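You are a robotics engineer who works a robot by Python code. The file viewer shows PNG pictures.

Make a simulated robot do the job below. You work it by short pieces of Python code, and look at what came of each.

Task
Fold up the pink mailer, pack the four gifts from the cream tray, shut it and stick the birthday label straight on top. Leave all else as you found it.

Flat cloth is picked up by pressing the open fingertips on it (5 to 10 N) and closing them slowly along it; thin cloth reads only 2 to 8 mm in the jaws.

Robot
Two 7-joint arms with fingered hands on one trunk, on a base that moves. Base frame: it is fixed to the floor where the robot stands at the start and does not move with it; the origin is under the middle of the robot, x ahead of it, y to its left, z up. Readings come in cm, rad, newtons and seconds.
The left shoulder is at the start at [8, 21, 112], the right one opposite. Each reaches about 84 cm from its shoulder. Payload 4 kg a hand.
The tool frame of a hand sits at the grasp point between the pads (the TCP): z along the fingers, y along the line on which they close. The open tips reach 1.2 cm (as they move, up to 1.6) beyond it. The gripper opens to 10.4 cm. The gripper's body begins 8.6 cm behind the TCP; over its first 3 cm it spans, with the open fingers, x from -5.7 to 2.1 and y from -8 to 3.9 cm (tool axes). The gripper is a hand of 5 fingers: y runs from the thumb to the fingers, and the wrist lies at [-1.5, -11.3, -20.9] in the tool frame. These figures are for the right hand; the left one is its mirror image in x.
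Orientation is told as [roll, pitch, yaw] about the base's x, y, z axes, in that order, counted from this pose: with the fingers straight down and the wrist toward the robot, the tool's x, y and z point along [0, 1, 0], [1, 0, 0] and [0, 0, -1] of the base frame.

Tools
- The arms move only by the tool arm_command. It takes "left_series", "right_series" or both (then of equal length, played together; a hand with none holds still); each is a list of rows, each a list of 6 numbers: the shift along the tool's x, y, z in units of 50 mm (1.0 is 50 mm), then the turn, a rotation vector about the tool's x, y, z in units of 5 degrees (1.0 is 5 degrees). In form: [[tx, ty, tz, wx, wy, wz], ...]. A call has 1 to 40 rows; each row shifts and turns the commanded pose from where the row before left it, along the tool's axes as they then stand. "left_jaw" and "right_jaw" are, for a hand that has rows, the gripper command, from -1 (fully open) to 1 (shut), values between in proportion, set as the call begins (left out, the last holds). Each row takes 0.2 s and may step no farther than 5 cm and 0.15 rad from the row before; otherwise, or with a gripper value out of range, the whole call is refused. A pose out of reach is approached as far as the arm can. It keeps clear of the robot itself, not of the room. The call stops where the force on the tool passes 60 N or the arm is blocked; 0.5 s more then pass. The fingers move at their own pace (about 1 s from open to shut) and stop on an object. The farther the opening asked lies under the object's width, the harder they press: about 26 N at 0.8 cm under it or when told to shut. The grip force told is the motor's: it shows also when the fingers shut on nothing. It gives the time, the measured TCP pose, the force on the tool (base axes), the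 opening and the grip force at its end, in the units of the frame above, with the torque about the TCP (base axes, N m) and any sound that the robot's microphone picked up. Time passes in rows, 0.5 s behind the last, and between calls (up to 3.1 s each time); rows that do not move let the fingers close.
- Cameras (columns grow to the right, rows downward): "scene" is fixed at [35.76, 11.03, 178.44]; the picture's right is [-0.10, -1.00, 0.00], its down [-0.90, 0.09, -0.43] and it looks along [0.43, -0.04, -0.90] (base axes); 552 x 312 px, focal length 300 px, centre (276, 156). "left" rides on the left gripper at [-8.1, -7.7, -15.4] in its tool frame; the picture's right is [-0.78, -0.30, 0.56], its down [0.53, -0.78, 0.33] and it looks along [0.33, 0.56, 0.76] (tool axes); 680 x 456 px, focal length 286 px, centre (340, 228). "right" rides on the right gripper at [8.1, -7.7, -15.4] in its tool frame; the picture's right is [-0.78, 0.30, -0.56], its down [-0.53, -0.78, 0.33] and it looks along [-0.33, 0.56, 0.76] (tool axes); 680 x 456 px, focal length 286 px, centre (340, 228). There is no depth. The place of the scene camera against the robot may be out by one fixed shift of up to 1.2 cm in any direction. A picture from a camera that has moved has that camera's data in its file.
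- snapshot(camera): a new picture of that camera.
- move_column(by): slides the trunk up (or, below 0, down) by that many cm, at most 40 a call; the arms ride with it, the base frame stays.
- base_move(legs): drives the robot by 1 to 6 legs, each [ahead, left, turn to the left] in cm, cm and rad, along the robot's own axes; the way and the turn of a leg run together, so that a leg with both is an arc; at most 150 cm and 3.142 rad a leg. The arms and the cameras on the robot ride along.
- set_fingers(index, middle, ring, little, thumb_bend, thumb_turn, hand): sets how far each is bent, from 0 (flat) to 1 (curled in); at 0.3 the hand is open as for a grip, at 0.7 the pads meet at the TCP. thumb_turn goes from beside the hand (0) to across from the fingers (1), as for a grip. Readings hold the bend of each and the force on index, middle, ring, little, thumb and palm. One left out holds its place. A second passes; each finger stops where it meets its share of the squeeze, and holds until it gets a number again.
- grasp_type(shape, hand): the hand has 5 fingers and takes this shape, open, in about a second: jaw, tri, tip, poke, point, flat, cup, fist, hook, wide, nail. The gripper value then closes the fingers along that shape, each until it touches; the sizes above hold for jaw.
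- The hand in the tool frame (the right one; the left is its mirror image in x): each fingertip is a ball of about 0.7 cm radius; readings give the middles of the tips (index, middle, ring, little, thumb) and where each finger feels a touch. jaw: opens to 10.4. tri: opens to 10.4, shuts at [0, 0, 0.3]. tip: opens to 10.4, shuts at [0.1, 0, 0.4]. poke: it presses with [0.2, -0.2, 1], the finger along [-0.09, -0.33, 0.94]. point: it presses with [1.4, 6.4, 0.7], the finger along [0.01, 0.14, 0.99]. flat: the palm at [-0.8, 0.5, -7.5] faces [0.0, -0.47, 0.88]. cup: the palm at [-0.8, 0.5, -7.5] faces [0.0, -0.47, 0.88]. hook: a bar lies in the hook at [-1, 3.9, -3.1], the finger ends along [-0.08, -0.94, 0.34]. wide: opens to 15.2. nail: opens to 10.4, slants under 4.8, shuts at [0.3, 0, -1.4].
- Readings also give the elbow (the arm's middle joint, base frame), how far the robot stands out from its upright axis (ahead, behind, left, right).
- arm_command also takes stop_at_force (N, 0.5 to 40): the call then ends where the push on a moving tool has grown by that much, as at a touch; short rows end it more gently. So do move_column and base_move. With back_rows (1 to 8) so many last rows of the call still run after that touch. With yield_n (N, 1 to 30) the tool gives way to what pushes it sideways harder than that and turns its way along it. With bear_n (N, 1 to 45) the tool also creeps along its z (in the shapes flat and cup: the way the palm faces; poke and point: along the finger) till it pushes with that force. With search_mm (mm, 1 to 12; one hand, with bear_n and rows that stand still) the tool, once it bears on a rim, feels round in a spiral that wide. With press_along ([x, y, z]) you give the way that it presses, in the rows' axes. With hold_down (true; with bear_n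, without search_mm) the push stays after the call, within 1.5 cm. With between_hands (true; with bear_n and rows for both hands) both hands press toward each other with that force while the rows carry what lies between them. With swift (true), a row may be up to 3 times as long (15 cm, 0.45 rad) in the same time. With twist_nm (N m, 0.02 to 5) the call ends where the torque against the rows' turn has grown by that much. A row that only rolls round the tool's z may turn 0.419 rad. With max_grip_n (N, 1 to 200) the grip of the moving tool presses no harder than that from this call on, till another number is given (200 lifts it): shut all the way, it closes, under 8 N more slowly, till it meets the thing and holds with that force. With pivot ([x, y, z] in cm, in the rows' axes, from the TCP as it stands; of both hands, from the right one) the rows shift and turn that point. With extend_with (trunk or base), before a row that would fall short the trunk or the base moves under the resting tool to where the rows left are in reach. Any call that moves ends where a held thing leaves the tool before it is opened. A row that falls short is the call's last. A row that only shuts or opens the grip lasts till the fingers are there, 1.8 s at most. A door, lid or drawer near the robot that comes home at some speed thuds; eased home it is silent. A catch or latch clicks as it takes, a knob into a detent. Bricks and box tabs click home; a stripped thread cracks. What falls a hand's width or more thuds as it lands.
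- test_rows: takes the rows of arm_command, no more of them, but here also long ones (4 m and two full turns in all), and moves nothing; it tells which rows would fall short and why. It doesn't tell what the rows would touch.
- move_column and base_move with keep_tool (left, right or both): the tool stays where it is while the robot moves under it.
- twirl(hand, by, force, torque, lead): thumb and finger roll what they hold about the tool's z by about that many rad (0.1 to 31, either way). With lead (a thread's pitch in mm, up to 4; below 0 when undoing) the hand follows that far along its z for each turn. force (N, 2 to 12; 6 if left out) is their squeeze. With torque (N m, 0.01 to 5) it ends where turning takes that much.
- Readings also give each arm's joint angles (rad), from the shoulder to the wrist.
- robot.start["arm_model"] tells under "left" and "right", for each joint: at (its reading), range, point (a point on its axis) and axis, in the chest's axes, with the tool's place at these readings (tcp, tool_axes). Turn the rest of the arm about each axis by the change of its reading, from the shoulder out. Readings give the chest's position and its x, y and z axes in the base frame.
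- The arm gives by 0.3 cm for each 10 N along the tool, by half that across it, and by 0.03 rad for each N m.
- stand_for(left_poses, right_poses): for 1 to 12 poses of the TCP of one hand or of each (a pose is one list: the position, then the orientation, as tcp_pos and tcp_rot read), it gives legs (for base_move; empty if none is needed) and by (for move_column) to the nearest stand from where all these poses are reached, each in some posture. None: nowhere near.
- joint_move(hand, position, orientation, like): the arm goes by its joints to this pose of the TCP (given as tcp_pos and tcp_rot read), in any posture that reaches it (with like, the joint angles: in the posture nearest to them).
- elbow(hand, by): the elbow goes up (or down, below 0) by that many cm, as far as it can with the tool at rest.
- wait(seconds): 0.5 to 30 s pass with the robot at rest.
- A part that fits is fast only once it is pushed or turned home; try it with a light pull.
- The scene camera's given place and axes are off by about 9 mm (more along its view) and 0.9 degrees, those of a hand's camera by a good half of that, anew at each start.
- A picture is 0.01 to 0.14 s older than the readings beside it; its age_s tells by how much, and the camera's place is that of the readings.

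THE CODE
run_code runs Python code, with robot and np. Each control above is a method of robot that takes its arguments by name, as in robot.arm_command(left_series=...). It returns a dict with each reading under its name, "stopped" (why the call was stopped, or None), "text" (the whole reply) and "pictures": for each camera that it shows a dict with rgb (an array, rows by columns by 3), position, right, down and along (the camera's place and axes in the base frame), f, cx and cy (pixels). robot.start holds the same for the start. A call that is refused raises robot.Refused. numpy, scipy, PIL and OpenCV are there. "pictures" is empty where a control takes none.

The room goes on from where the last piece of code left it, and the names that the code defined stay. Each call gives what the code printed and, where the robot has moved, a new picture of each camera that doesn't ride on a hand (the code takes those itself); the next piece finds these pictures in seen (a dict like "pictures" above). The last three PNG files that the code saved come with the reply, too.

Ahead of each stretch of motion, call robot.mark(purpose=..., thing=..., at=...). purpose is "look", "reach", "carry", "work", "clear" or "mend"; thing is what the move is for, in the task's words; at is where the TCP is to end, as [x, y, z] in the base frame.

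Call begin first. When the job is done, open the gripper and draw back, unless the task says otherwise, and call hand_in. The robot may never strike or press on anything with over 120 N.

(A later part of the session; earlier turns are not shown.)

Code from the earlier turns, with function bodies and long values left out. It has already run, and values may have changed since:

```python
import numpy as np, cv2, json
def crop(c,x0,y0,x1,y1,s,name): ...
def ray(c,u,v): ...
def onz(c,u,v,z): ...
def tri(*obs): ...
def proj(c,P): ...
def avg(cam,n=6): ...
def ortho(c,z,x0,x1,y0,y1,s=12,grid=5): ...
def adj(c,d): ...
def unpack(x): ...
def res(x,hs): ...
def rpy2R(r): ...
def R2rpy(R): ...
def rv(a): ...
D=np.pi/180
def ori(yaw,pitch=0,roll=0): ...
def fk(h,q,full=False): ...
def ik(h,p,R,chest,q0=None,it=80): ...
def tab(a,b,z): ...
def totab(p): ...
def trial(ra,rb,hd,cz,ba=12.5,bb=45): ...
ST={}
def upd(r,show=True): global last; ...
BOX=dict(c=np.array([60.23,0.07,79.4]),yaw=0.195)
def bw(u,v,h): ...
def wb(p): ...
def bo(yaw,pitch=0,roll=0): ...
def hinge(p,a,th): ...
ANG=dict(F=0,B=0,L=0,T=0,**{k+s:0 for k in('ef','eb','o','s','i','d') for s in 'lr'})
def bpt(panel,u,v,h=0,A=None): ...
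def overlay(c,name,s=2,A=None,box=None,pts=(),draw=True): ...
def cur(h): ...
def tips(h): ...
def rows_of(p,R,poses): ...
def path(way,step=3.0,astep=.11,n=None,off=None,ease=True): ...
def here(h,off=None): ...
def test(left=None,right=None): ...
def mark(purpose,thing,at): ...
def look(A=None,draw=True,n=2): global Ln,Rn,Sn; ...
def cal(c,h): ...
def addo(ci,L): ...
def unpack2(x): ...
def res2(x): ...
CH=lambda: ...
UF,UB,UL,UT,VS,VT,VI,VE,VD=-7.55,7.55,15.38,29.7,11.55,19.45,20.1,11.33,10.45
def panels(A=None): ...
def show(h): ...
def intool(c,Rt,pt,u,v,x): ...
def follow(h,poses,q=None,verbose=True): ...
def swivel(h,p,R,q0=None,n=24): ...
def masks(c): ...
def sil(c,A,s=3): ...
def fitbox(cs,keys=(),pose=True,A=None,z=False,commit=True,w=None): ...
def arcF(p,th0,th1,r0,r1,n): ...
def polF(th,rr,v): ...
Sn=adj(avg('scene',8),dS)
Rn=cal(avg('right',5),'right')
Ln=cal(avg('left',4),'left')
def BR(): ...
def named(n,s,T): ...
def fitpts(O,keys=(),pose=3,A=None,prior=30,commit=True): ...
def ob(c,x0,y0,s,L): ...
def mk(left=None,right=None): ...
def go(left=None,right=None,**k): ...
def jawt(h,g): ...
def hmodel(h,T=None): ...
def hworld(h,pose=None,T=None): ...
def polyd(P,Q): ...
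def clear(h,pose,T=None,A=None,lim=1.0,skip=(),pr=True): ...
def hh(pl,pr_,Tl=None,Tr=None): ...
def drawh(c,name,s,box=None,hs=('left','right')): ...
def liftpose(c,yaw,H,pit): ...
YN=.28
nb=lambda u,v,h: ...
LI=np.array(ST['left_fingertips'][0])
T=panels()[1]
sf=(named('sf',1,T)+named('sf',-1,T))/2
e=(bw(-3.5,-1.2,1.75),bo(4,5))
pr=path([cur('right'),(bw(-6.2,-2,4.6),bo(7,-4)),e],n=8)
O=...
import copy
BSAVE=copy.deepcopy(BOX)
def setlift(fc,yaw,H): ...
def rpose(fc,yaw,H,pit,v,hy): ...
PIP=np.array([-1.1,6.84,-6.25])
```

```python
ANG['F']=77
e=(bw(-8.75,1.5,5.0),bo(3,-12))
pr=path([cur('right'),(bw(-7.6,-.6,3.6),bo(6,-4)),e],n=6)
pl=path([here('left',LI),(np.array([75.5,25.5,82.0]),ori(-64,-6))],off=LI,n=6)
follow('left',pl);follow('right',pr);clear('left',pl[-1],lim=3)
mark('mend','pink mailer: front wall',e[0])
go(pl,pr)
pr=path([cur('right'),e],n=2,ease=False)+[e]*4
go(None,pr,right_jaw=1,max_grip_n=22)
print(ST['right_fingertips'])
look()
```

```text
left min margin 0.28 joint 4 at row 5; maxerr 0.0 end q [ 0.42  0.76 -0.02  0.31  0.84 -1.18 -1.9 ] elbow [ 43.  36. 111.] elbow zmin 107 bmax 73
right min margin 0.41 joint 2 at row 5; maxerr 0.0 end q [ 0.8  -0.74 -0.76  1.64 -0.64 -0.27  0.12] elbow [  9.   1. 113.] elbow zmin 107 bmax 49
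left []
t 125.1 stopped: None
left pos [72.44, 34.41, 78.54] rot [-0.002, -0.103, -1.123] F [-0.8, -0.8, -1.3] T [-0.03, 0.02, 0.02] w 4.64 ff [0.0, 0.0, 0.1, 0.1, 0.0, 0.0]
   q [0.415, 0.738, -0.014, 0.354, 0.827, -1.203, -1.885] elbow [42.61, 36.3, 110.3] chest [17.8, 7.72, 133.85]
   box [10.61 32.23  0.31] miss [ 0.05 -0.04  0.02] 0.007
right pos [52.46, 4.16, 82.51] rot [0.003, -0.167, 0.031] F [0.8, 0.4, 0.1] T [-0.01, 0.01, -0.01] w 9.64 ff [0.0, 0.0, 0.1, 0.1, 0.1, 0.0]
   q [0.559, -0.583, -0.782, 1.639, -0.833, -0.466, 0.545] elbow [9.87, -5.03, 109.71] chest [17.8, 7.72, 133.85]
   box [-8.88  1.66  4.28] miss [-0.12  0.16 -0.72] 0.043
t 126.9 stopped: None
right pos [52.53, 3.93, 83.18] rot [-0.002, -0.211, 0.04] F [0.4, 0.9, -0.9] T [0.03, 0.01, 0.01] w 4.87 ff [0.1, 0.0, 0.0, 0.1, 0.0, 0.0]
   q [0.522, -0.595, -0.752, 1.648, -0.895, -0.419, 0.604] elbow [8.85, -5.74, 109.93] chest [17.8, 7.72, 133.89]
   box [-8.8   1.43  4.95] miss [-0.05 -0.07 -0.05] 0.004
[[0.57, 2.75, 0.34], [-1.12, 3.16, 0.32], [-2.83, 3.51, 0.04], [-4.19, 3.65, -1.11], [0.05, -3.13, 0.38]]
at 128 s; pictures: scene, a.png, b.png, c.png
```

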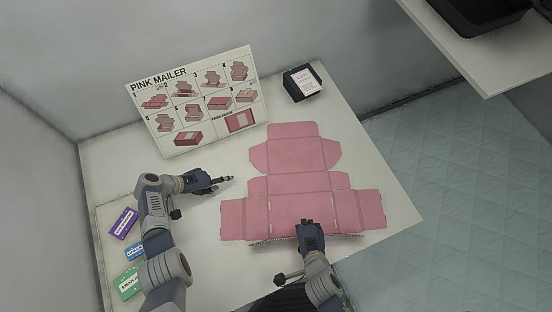

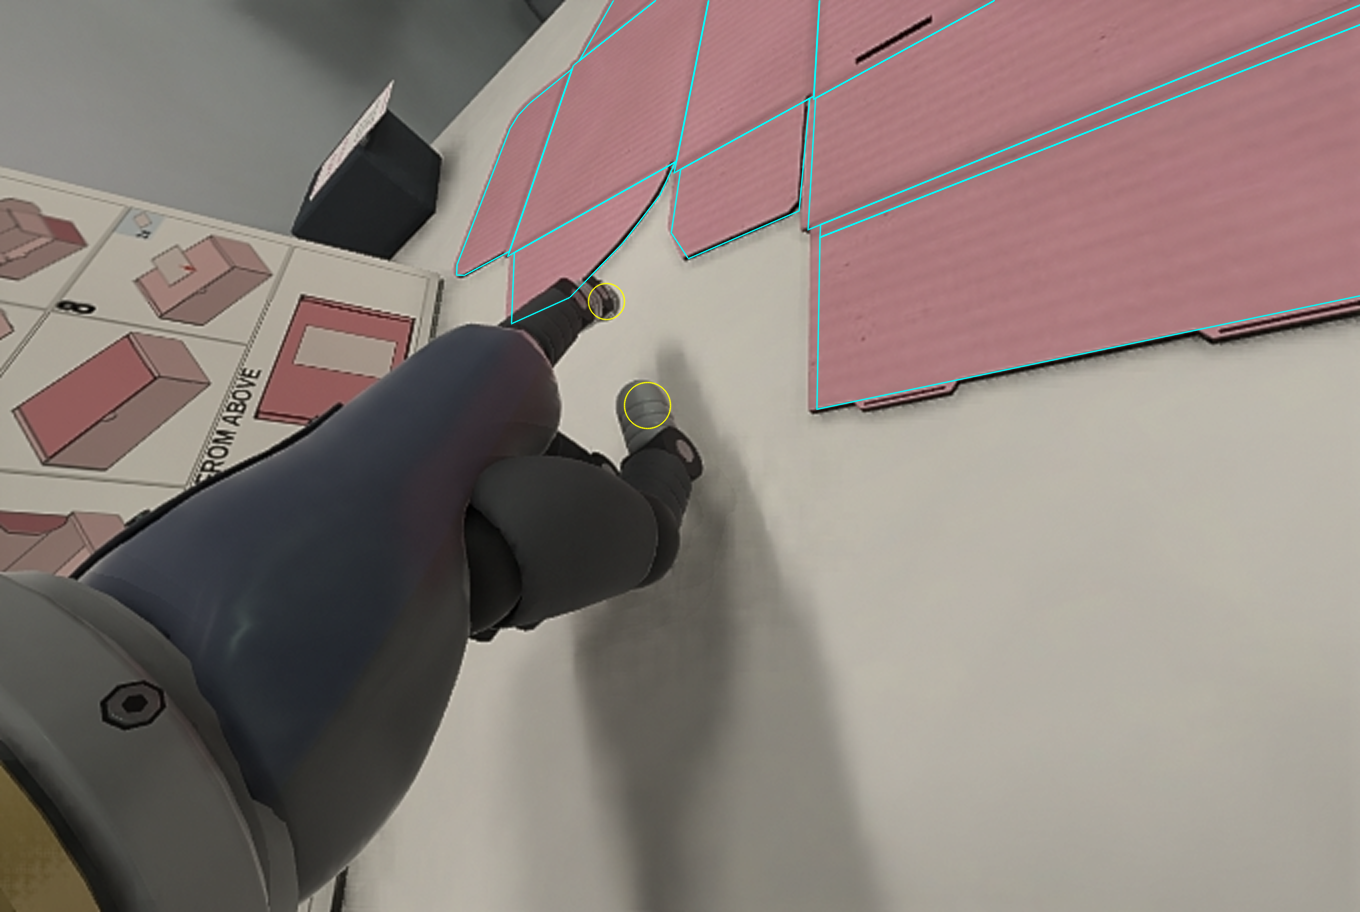

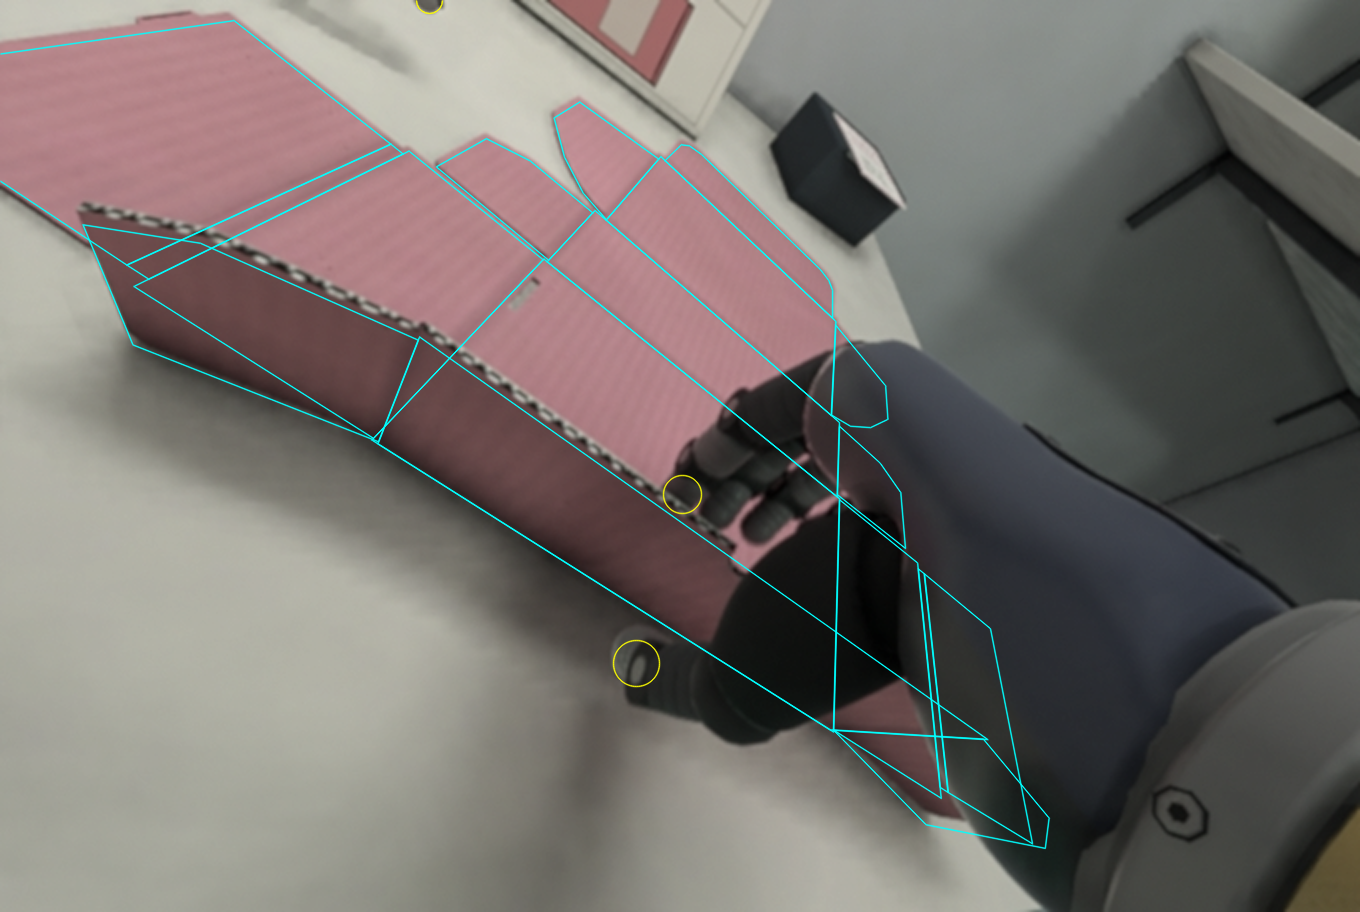

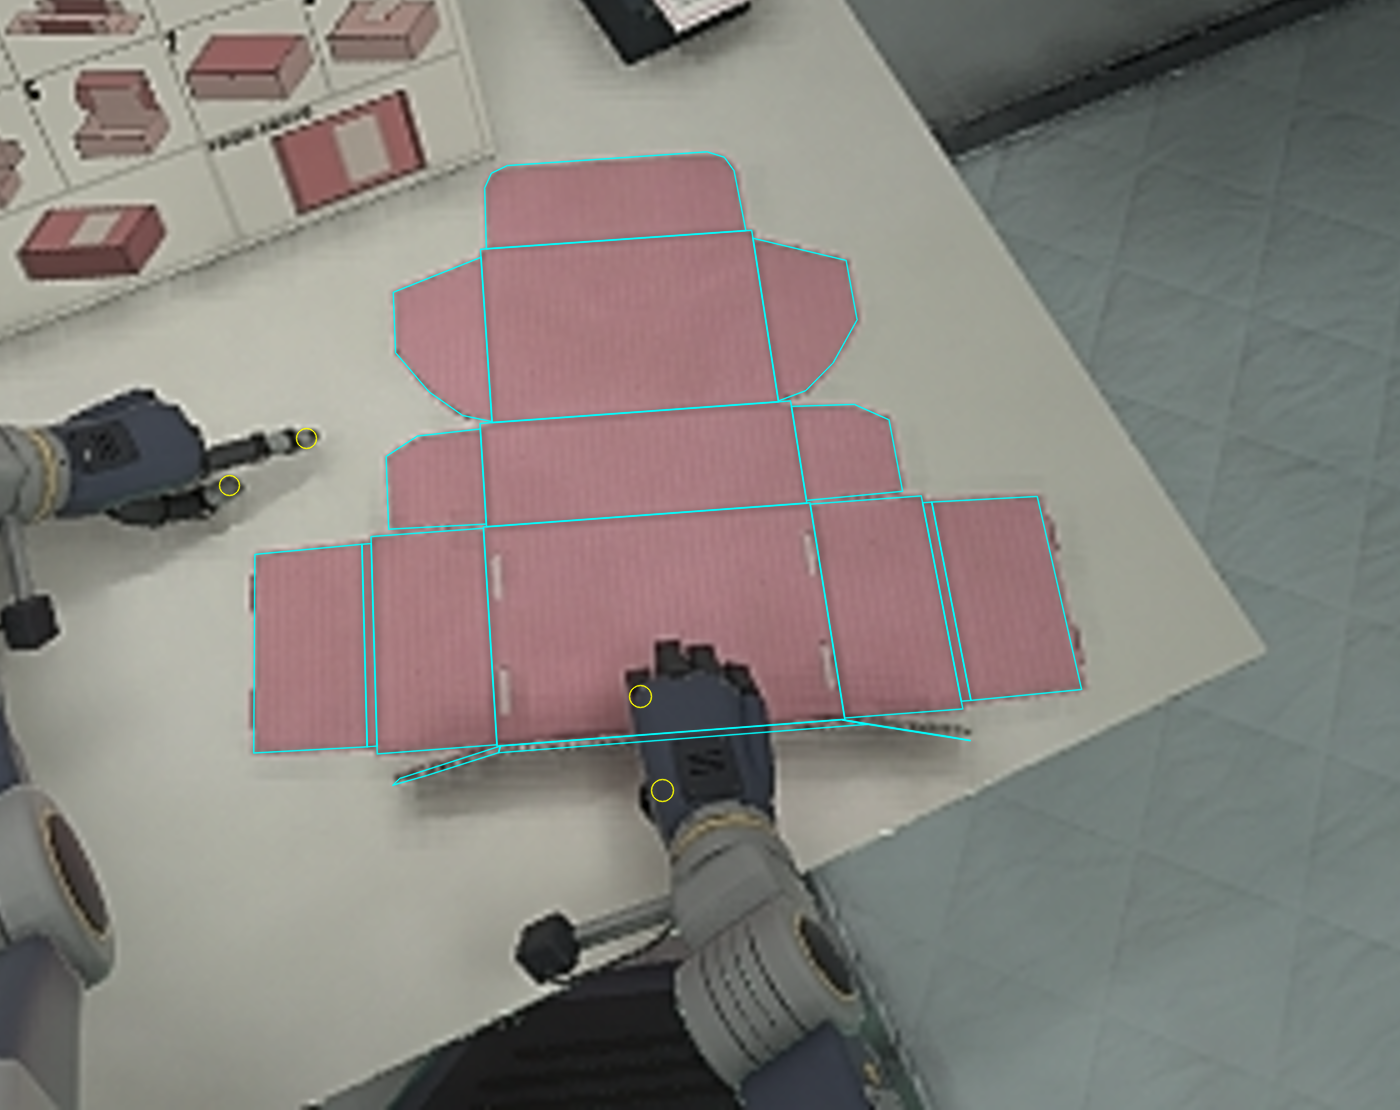

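```python
def rd():
    r=robot.snapshot(camera='right')
    for k,v in r.items():
        if k not in('pictures','text'): ST[k]=v
    return r
r=rd();print([k for k in r.keys()][:12]);show('right');print(ST['right_fingertips'],ST['time_s'])
def cmdest(h,k=1.4):
    p,R=cur(h);F=R.T@np.array(ST[h+'_ft_force']);Tq=np.array(ST[h+'_wrist_torque'])
    return p-k*R@(F*[.015,.015,.03]),rv(-k*.03*Tq)@R
```

```text
['stopped', 'text', 'taken', 'pictures']
right pos [52.53, 3.93, 83.18] rot [-0.002, -0.211, 0.04] F [0.4, 0.9, -0.9] T [0.03, 0.01, 0.01] w 4.87 ff [0.1, 0.0, 0.0, 0.1, 0.0, 0.0]
   q [0.522, -0.595, -0.752, 1.648, -0.895, -0.419, 0.604] elbow [8.85, -5.74, 109.93] chest [17.8, 7.72, 133.89]
[[0.57, 2.75, 0.34], [-1.12, 3.16, 0.32], [-2.83, 3.51, 0.04], [-4.19, 3.65, -1.11], [0.05, -3.13, 0.38]] 126.9
at 129 s; pictures: none, as the robot has not moved
```

```python
upd(robot.wait(seconds=.5));show('right');print(ST['right_fingertips'])
assert ST['right_finger forces'][4]>8
FC=np.array([48.5,-1.5]);YN=.09
e=rpose(FC,YN,17.8,-9,1.43,YN+.14)
pr=path([cur('right'),(np.array([51,2.6,90.]),ori(6,-11)),e],step=2.3)
follow('right',pr);print(len(pr),e[0])
mark('mend','pink mailer',e[0])
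go(None,pr)
setlift(FC,YN,17.6);ANG['F']=62
look()
```

```text
t 129.2 stopped: None
right pos [52.53, 3.92, 83.17] rot [-0.002, -0.211, 0.04] F [-0.1, 0.3, 0.5] T [0.0, -0.03, -0.03] w 0.02 ff [1.8, 0.2, 0.2, 0.1, 2.2, 0.0]
   q [0.522, -0.595, -0.752, 1.648, -0.895, -0.419, 0.606] elbow [8.85, -5.74, 109.93] chest [17.81, 7.72, 133.89]
   touch [[0.74, -0.07, 0.49], None, [-2.77, -0.35, 0.15], None, [-0.1, -0.46, 0.26]]
[[0.61, 0.53, 0.45], [-1.14, 0.61, 0.39], [-2.81, 0.29, -0.05], [-4.26, 0.5, -1.2], [-0.02, -1.09, 0.27]]
Traceback (most recent call last):
  File "code70", line 2, in <module>
    assert ST['right_finger forces'][4]>8
           ^^^^^^^^^^^^^^^^^^^^^^^^^^^^^^
AssertionError
at 129 s; pictures: scene
```

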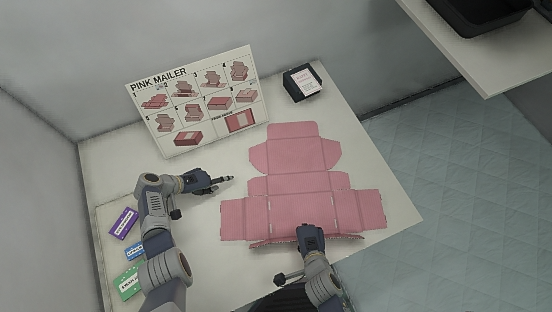

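```python
FC=np.array([48.5,-1.5]);YN=.09
e=rpose(FC,YN,17.8,-9,1.43,YN+.14)
pr=[cur('right')]*2+path([cur('right'),(np.array([51,2.6,90.]),ori(6,-11)),e],step=2.3)
follow('right',pr);print(len(pr),e[0])
mark('mend','pink mailer',e[0])
go(None,pr)
setlift(FC,YN,17.6);ANG['F']=62
look()
```

```text
right min margin 0.17 joint 4 at row 12; maxerr 0.0 end q [ 0.1  -0.65 -0.57  2.39 -0.39 -1.01  0.06] elbow [  6. -12. 111.] elbow zmin 110 bmax 43
13 [ 47.48831838  -0.15548687 101.08333402]
t 132.2 stopped: None
right pos [47.41, -0.12, 100.94] rot [0.004, -0.163, 0.229] F [0.1, -0.6, -0.4] T [-0.05, 0.05, 0.02] w 0.01 ff [15.3, 2.0, 3.7, 0.0, 21.0, 0.0]
   q [0.089, -0.665, -0.559, 2.391, -0.391, -0.983, 0.07] elbow [5.42, -12.83, 111.31] chest [17.76, 7.67, 133.89]
   touch [[0.66, 0.1, 0.44], [-0.89, -0.15, 0.21], [-2.73, -0.4, 0.02], None, [0.07, -0.25, 0.34]]
   box [-13.86  -2.7   22.71] miss [-0.08  0.04 -0.14] 0.007
at 132 s; pictures: scene, a.png, b.png, c.png
```

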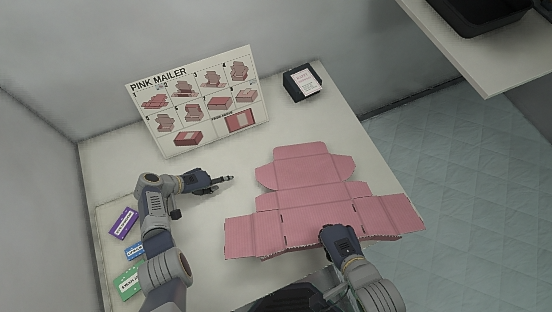

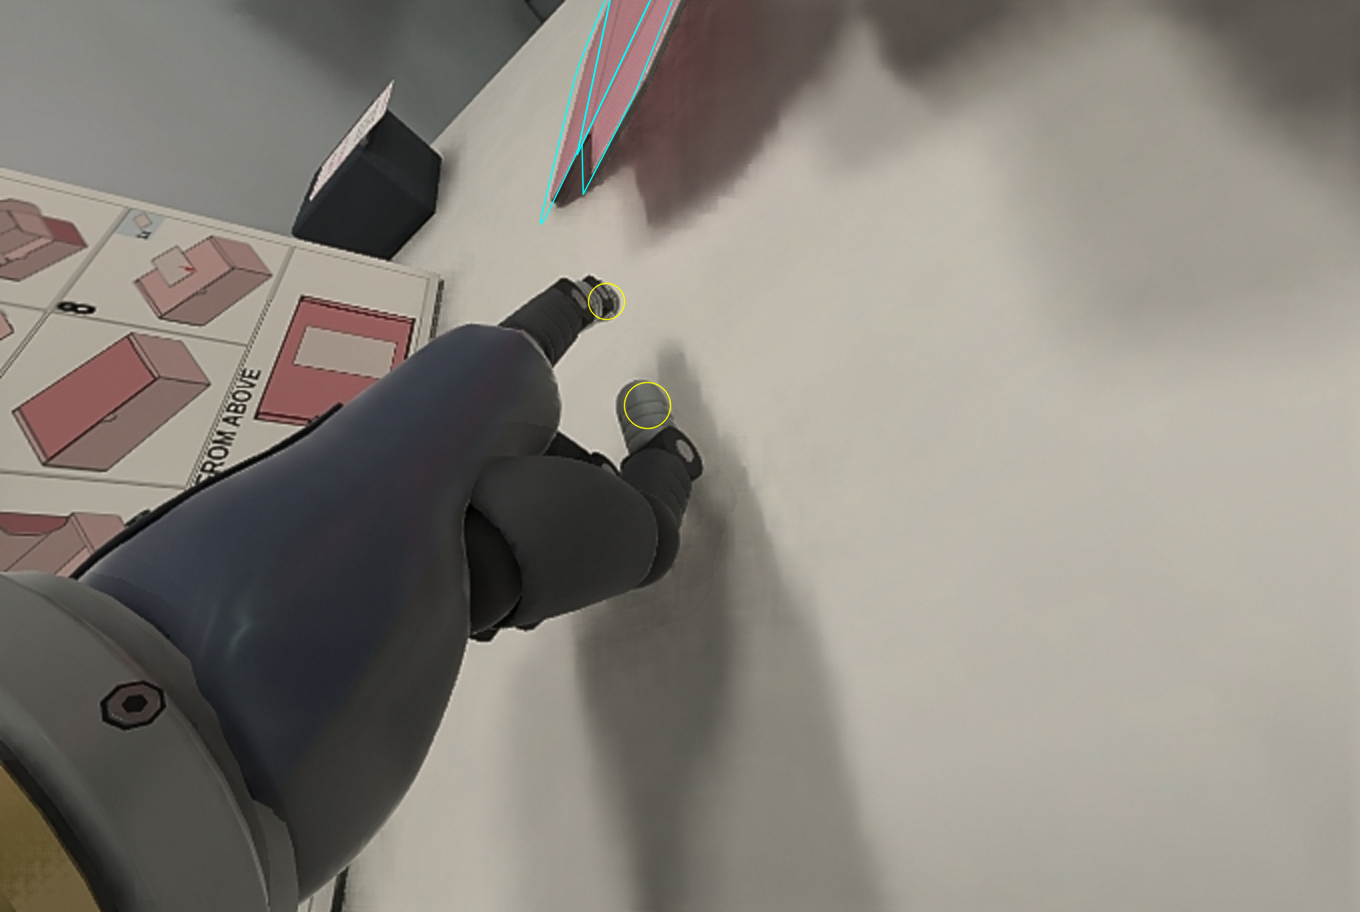

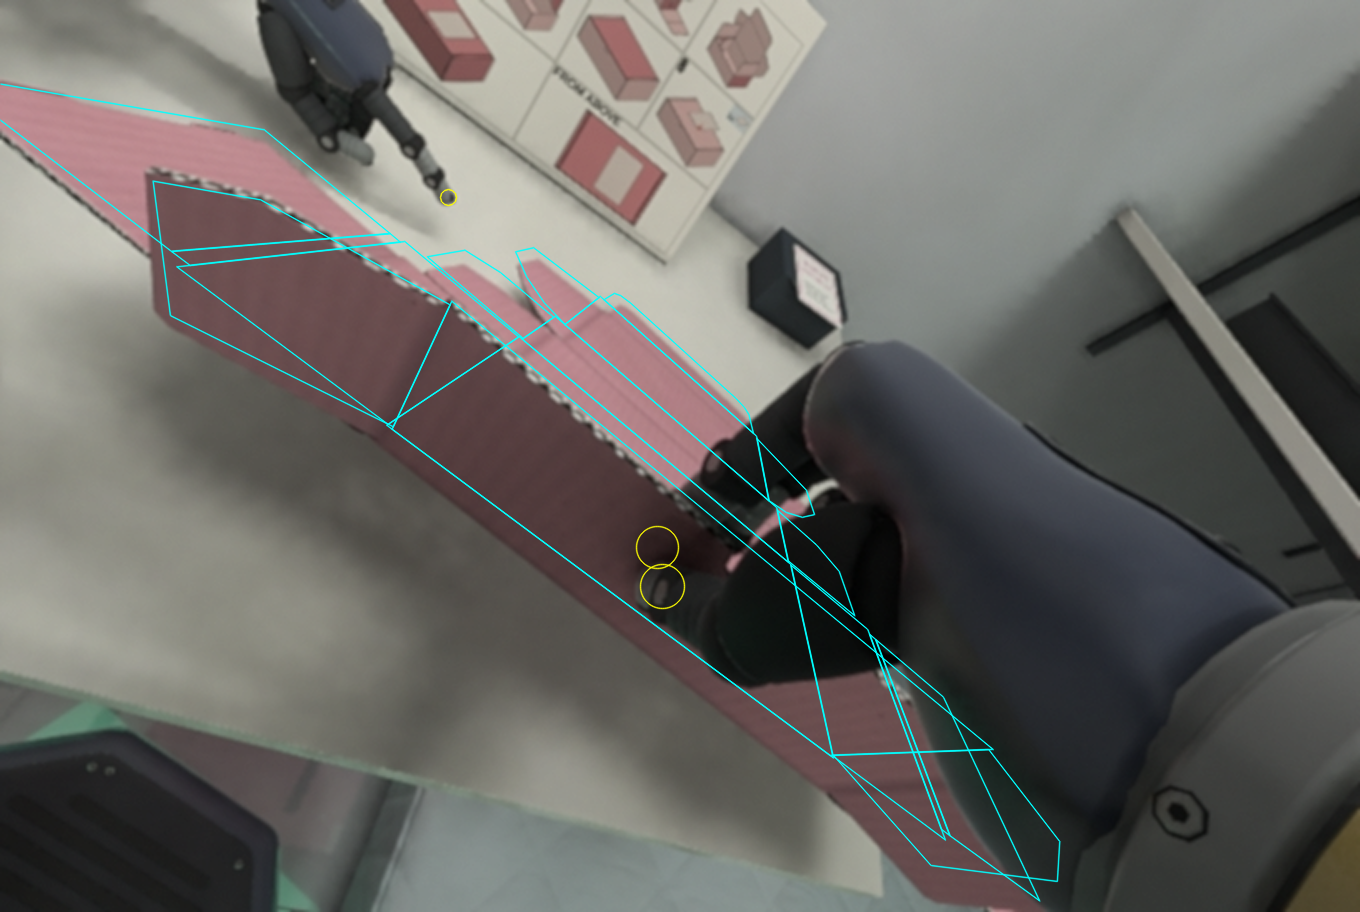

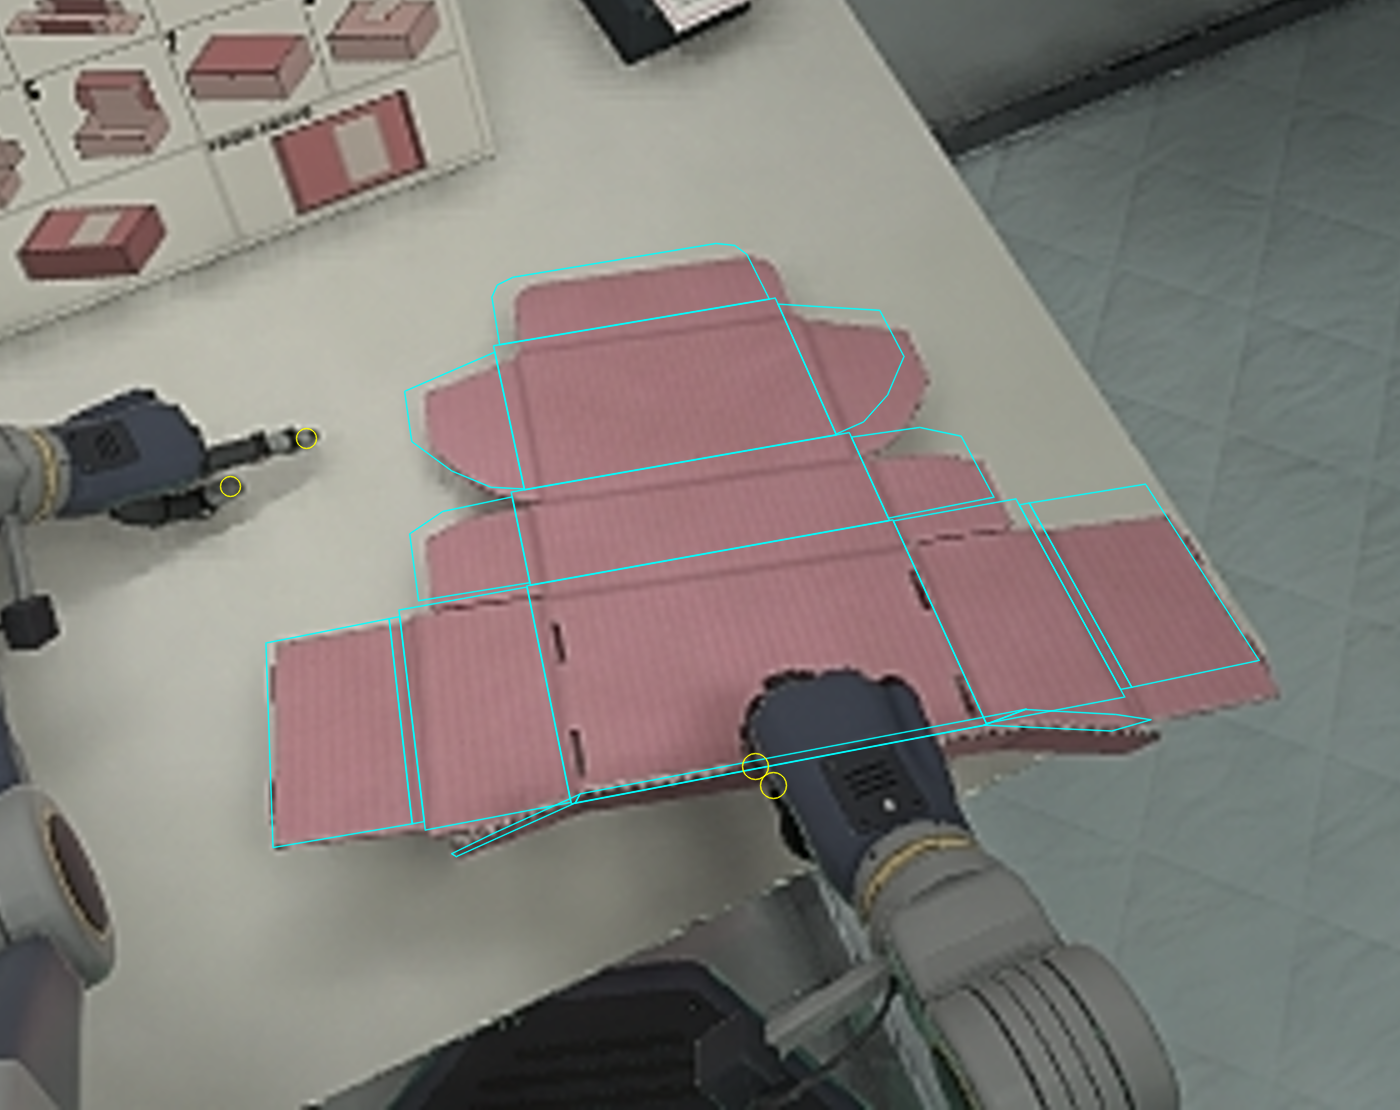

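```python
O=ob(Sn,170,90,5,[('if',1,273,849),('ib',1,276,642),('ib',-1,1166,517),('if',-1,1279,694),('slb',1,559,642),('slf',1,577,752),('slb',-1,920,589),('sb',1,542,596),('sb',-1,909,543),('dA',1,426,394),('dB',1,427,443),('dA',-1,907,331),('dB',-1,930,379),('tuck',1,519,353),('tuck',-1,797,314),('notch',1,540,501),('notch',-1,862,453),('be',1,427,541),('be',-1,985,461),('fw',1,586,790)])+ob(Ln,0,0,2,[('dA',1,591,186),('tuck',1,588,135)])+ob(Rn,0,0,2,[('dA',1,538,259),('dB',1,517,263),('tuck',1,603,309),('notch',1,560,336),('be',1,462,265),('ib',1,262,136),('fw',1,443,298),('sf',1,377,436),('fe',1,146,171)])
fitpts(O,('F','B','L','ol','or','dl','efl'),pose=6)
T=panels()[1]
for n,s in(('dA',1),('dB',1),('notch',1),('tuck',1),('ib',1),('sf',1),('sf',-1),('if',-1),('tk',1),('tk',-1)): print(n,s,named(n,s,T).round(1),totab(named(n,s,T)).round(1))
print('tcp',wb(cur('right')[0]).round(1))
overlay(Ln,'a.png');overlay(Rn,'b.png');overlay(Sn,'c.png',5,box=(170,90,450,312))
```

```text
rms cm 0.25 c [54.3  -1.28 93.  ] yaw 0.053 tilt deg [24.5 -0.4] {'F': '65+-3', 'B': '0+-2', 'L': '2+-2', 'ol': '1+-1', 'or': '-0+-1', 'dl': '2+-2', 'efl': '-14+-3'}
  worst [('dA', 1, np.float64(0.87)), ('ib', 1, np.float64(0.68)), ('dB', 1, np.float64(0.51)), ('notch', 1, np.float64(0.5))]
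dA 1 [77.7 17.2 82.4] [38.4 44.2 82.4]
dB 1 [73.  17.  84.4] [33.9 45.3 84.4]
notch 1 [67.7 10.  86.6] [26.7 40.3 86.6]
tuck 1 [80.8 10.6 81.1] [39.4 36.9 81.1]
ib 1 [59.  26.6 90.2] [23.4 58.7 90.2]
sf 1 [46.8  9.7 96.1] [ 6.7 46.4 96.1]
sf -1 [ 48.1 -13.   96.2] [ 1.  24.4 96.2]
if -1 [ 49.6 -29.1  95.9] [-2.4  8.5 95.9]
tk 1 [87.2  9.7 78.5] [45.1 34.1 78.5]
tk -1 [88.2 -8.7 78.6] [40.5 16.3 78.6]
tcp [-9.5  1.5  4.4]
at 132 s; pictures: a.png, b.png, c.png
```

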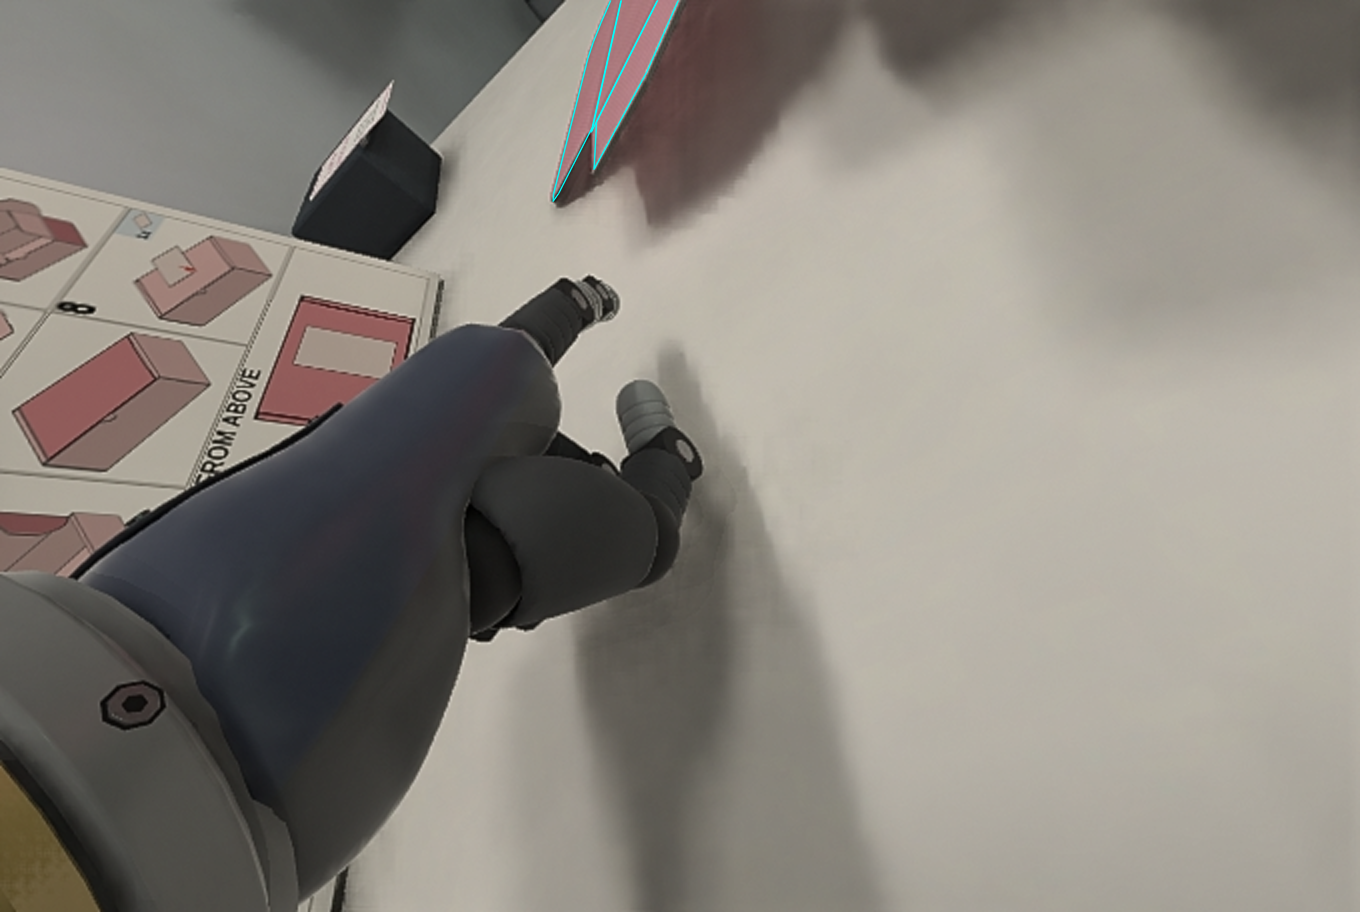

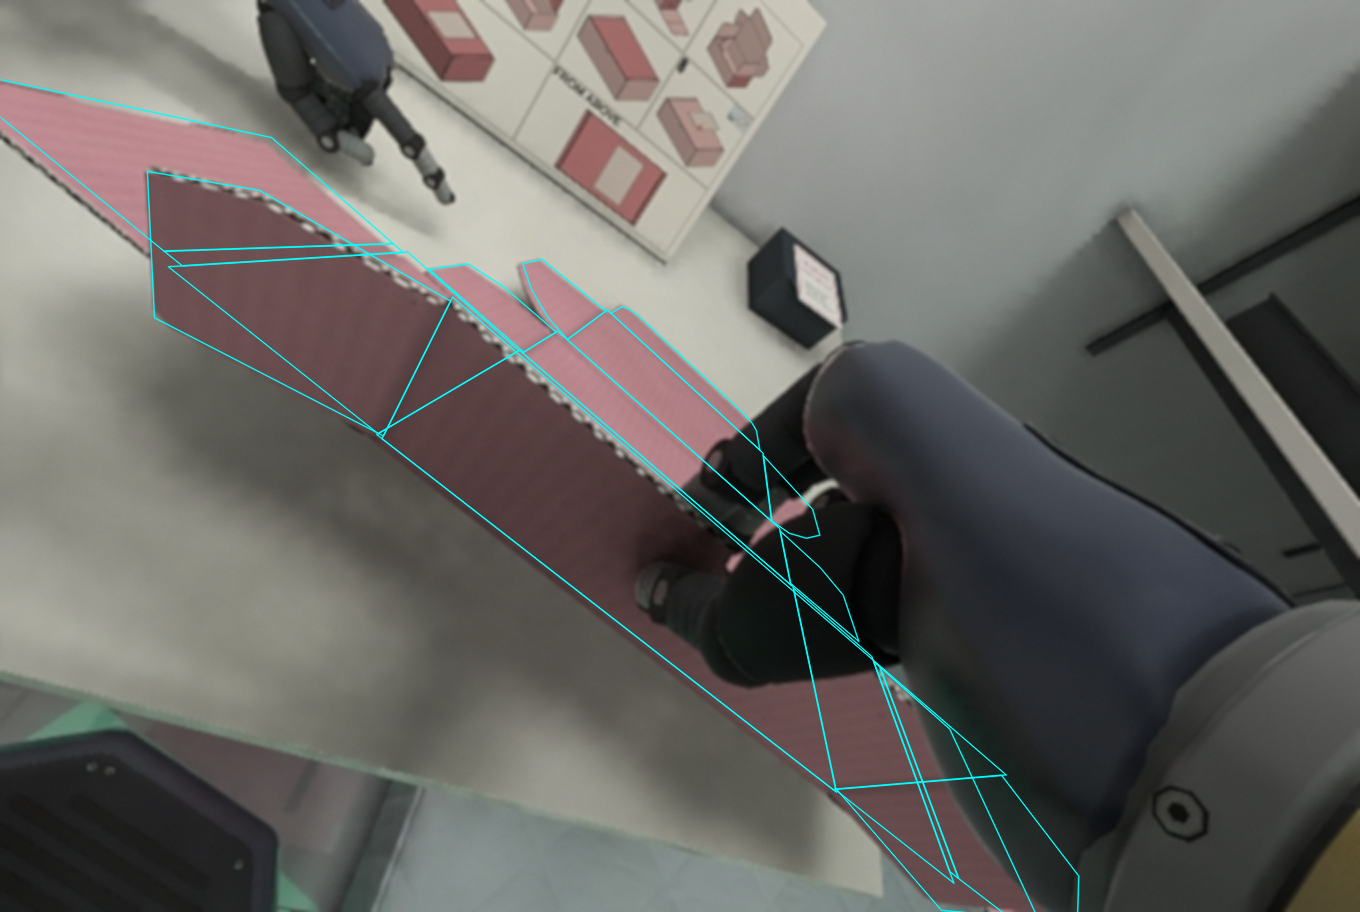

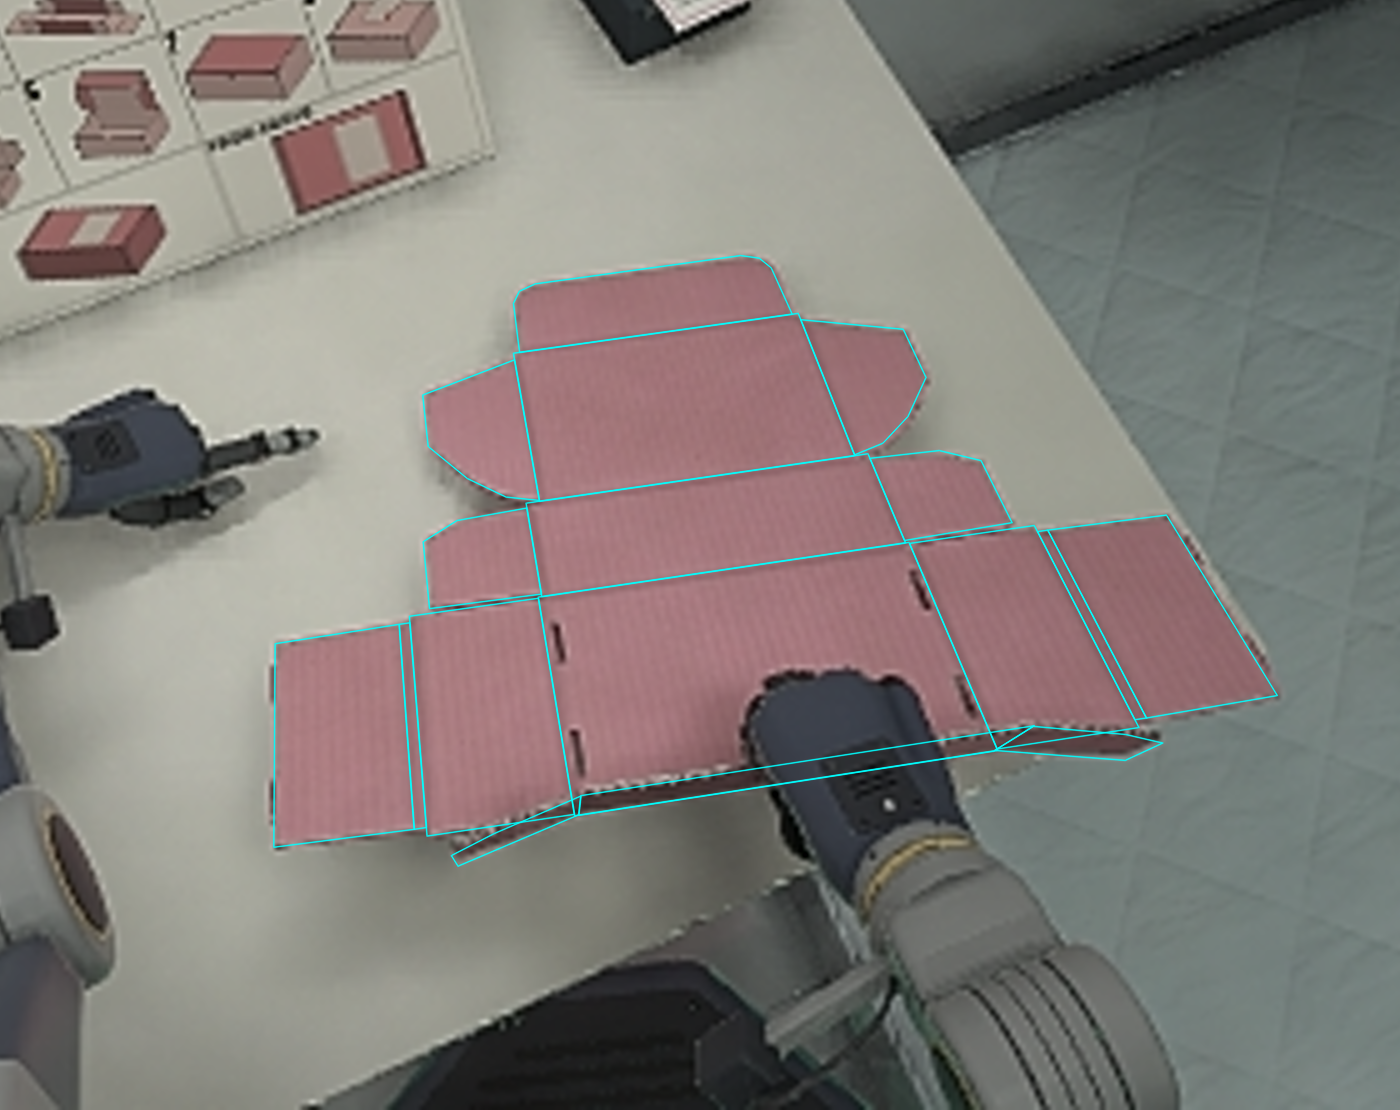

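```python
E=np.array([73.3,16.5,83.45])
s0=here('left',PIP)
a1=path([s0,(E+[-1.0,5.0,.1],ori(-68,-9)),(E,ori(-67,-10))],off=PIP,n=7)
E2=E+[.6,.6,1.5]
a2=path([(E,ori(-67,-10)),(E+[.3,.2,.5],ori(-64,-18)),(E2,ori(-55,-27))],off=PIP,n=10)
p0,R0=cur('right');pe=np.array([p0[0]-1.3,p0[1]+.5,83.35]);Re=ori(.32/D,-13)
b2=path([(p0,R0),(pe,Re)],n=10)
pl=a1+a2;pr=[(p0,R0)]*7+b2
ok=True
for i in(2,4,5,6):
    o=clear('left',pl[i],lim=2); ok&=all(x[2]>0.1 for x in o)
f=follow('left',pl);follow('right',pr)
assert ok and min(x[0] for x in f)>.1
mark('mend','pink mailer: back wall',pl[-1][0])
go(pl,pr)
BOX['yaw']=.14;BOX['tilt']=np.array([-12.5*D,0]);BOX['c']=np.array([47.6,-.9,78.23])-BR()@np.array([UF,0,0]);ANG.update(F=82,B=2,L=0,ol=0,dl=3);ANG['or']=0
look()
```

```text
left [('table', 'thumb', np.float64(1.3))]
left [('table', 'thumb', np.float64(0.9))]
left [('il', 'cam', np.float64(1.4)), ('dl', 'if', np.float64(1.2)), ('table', 'thumb', np.float64(0.8))]
left [('il', 'cam', np.float64(0.3)), ('dl', 'if', np.float64(0.6)), ('table', 'thumb', np.float64(0.8))]
left min margin 0.23 joint 4 at row 10; maxerr 0.0 end q [ 0.17  0.55  0.24  0.33  1.23 -1.03 -2.14] elbow [ 40.  31. 107.] elbow zmin 107 bmax 73
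right min margin 0.18 joint 4 at row 0; maxerr 0.0 end q [-0.05 -0.69 -0.27  1.8  -0.23 -0.27  0.06] elbow [  5. -15. 112.] elbow zmin 111 bmax 38
t 136.0 stopped: None
left pos [72.82, 20.41, 76.1] rot [0.001, -0.471, -0.961] F [-0.4, 0.5, -0.4] T [-0.02, 0.01, -0.01] w 4.71 ff [0.7, 0.0, 0.0, 0.0, 0.0, 0.1]
   q [0.166, 0.548, 0.253, 0.34, 1.227, -1.038, -2.136] elbow [39.38, 30.54, 107.02] chest [17.68, 7.6, 133.9]
   touch [[-1.3, 5.87, -6.63], None, None, None, None]
   box [24.88 20.72 -7.11] miss [-0.11  0.01 -0.18] 0.001
right pos [45.93, 0.13, 83.44] rot [-0.001, -0.226, 0.316] F [-0.8, -0.2, 0.7] T [-0.02, -0.05, -0.04] w 0.01 ff [16.2, 1.8, 2.5, 0.0, 20.2, 0.0]
   q [-0.052, -0.702, -0.265, 1.815, -0.244, -0.265, 0.066] elbow [4.8, -14.96, 112.15] chest [17.68, 7.6, 133.9]
   touch [[0.8, 0.08, 0.5], [-0.93, -0.29, 0.14], [-2.63, -0.74, -0.13], None, [0.02, -0.46, 0.26]]
   box [ -3.58   1.93 -12.12] miss [-0.18 -0.25  0.09] 0.004
at 136 s; pictures: scene, a.png, b.png, c.png
```

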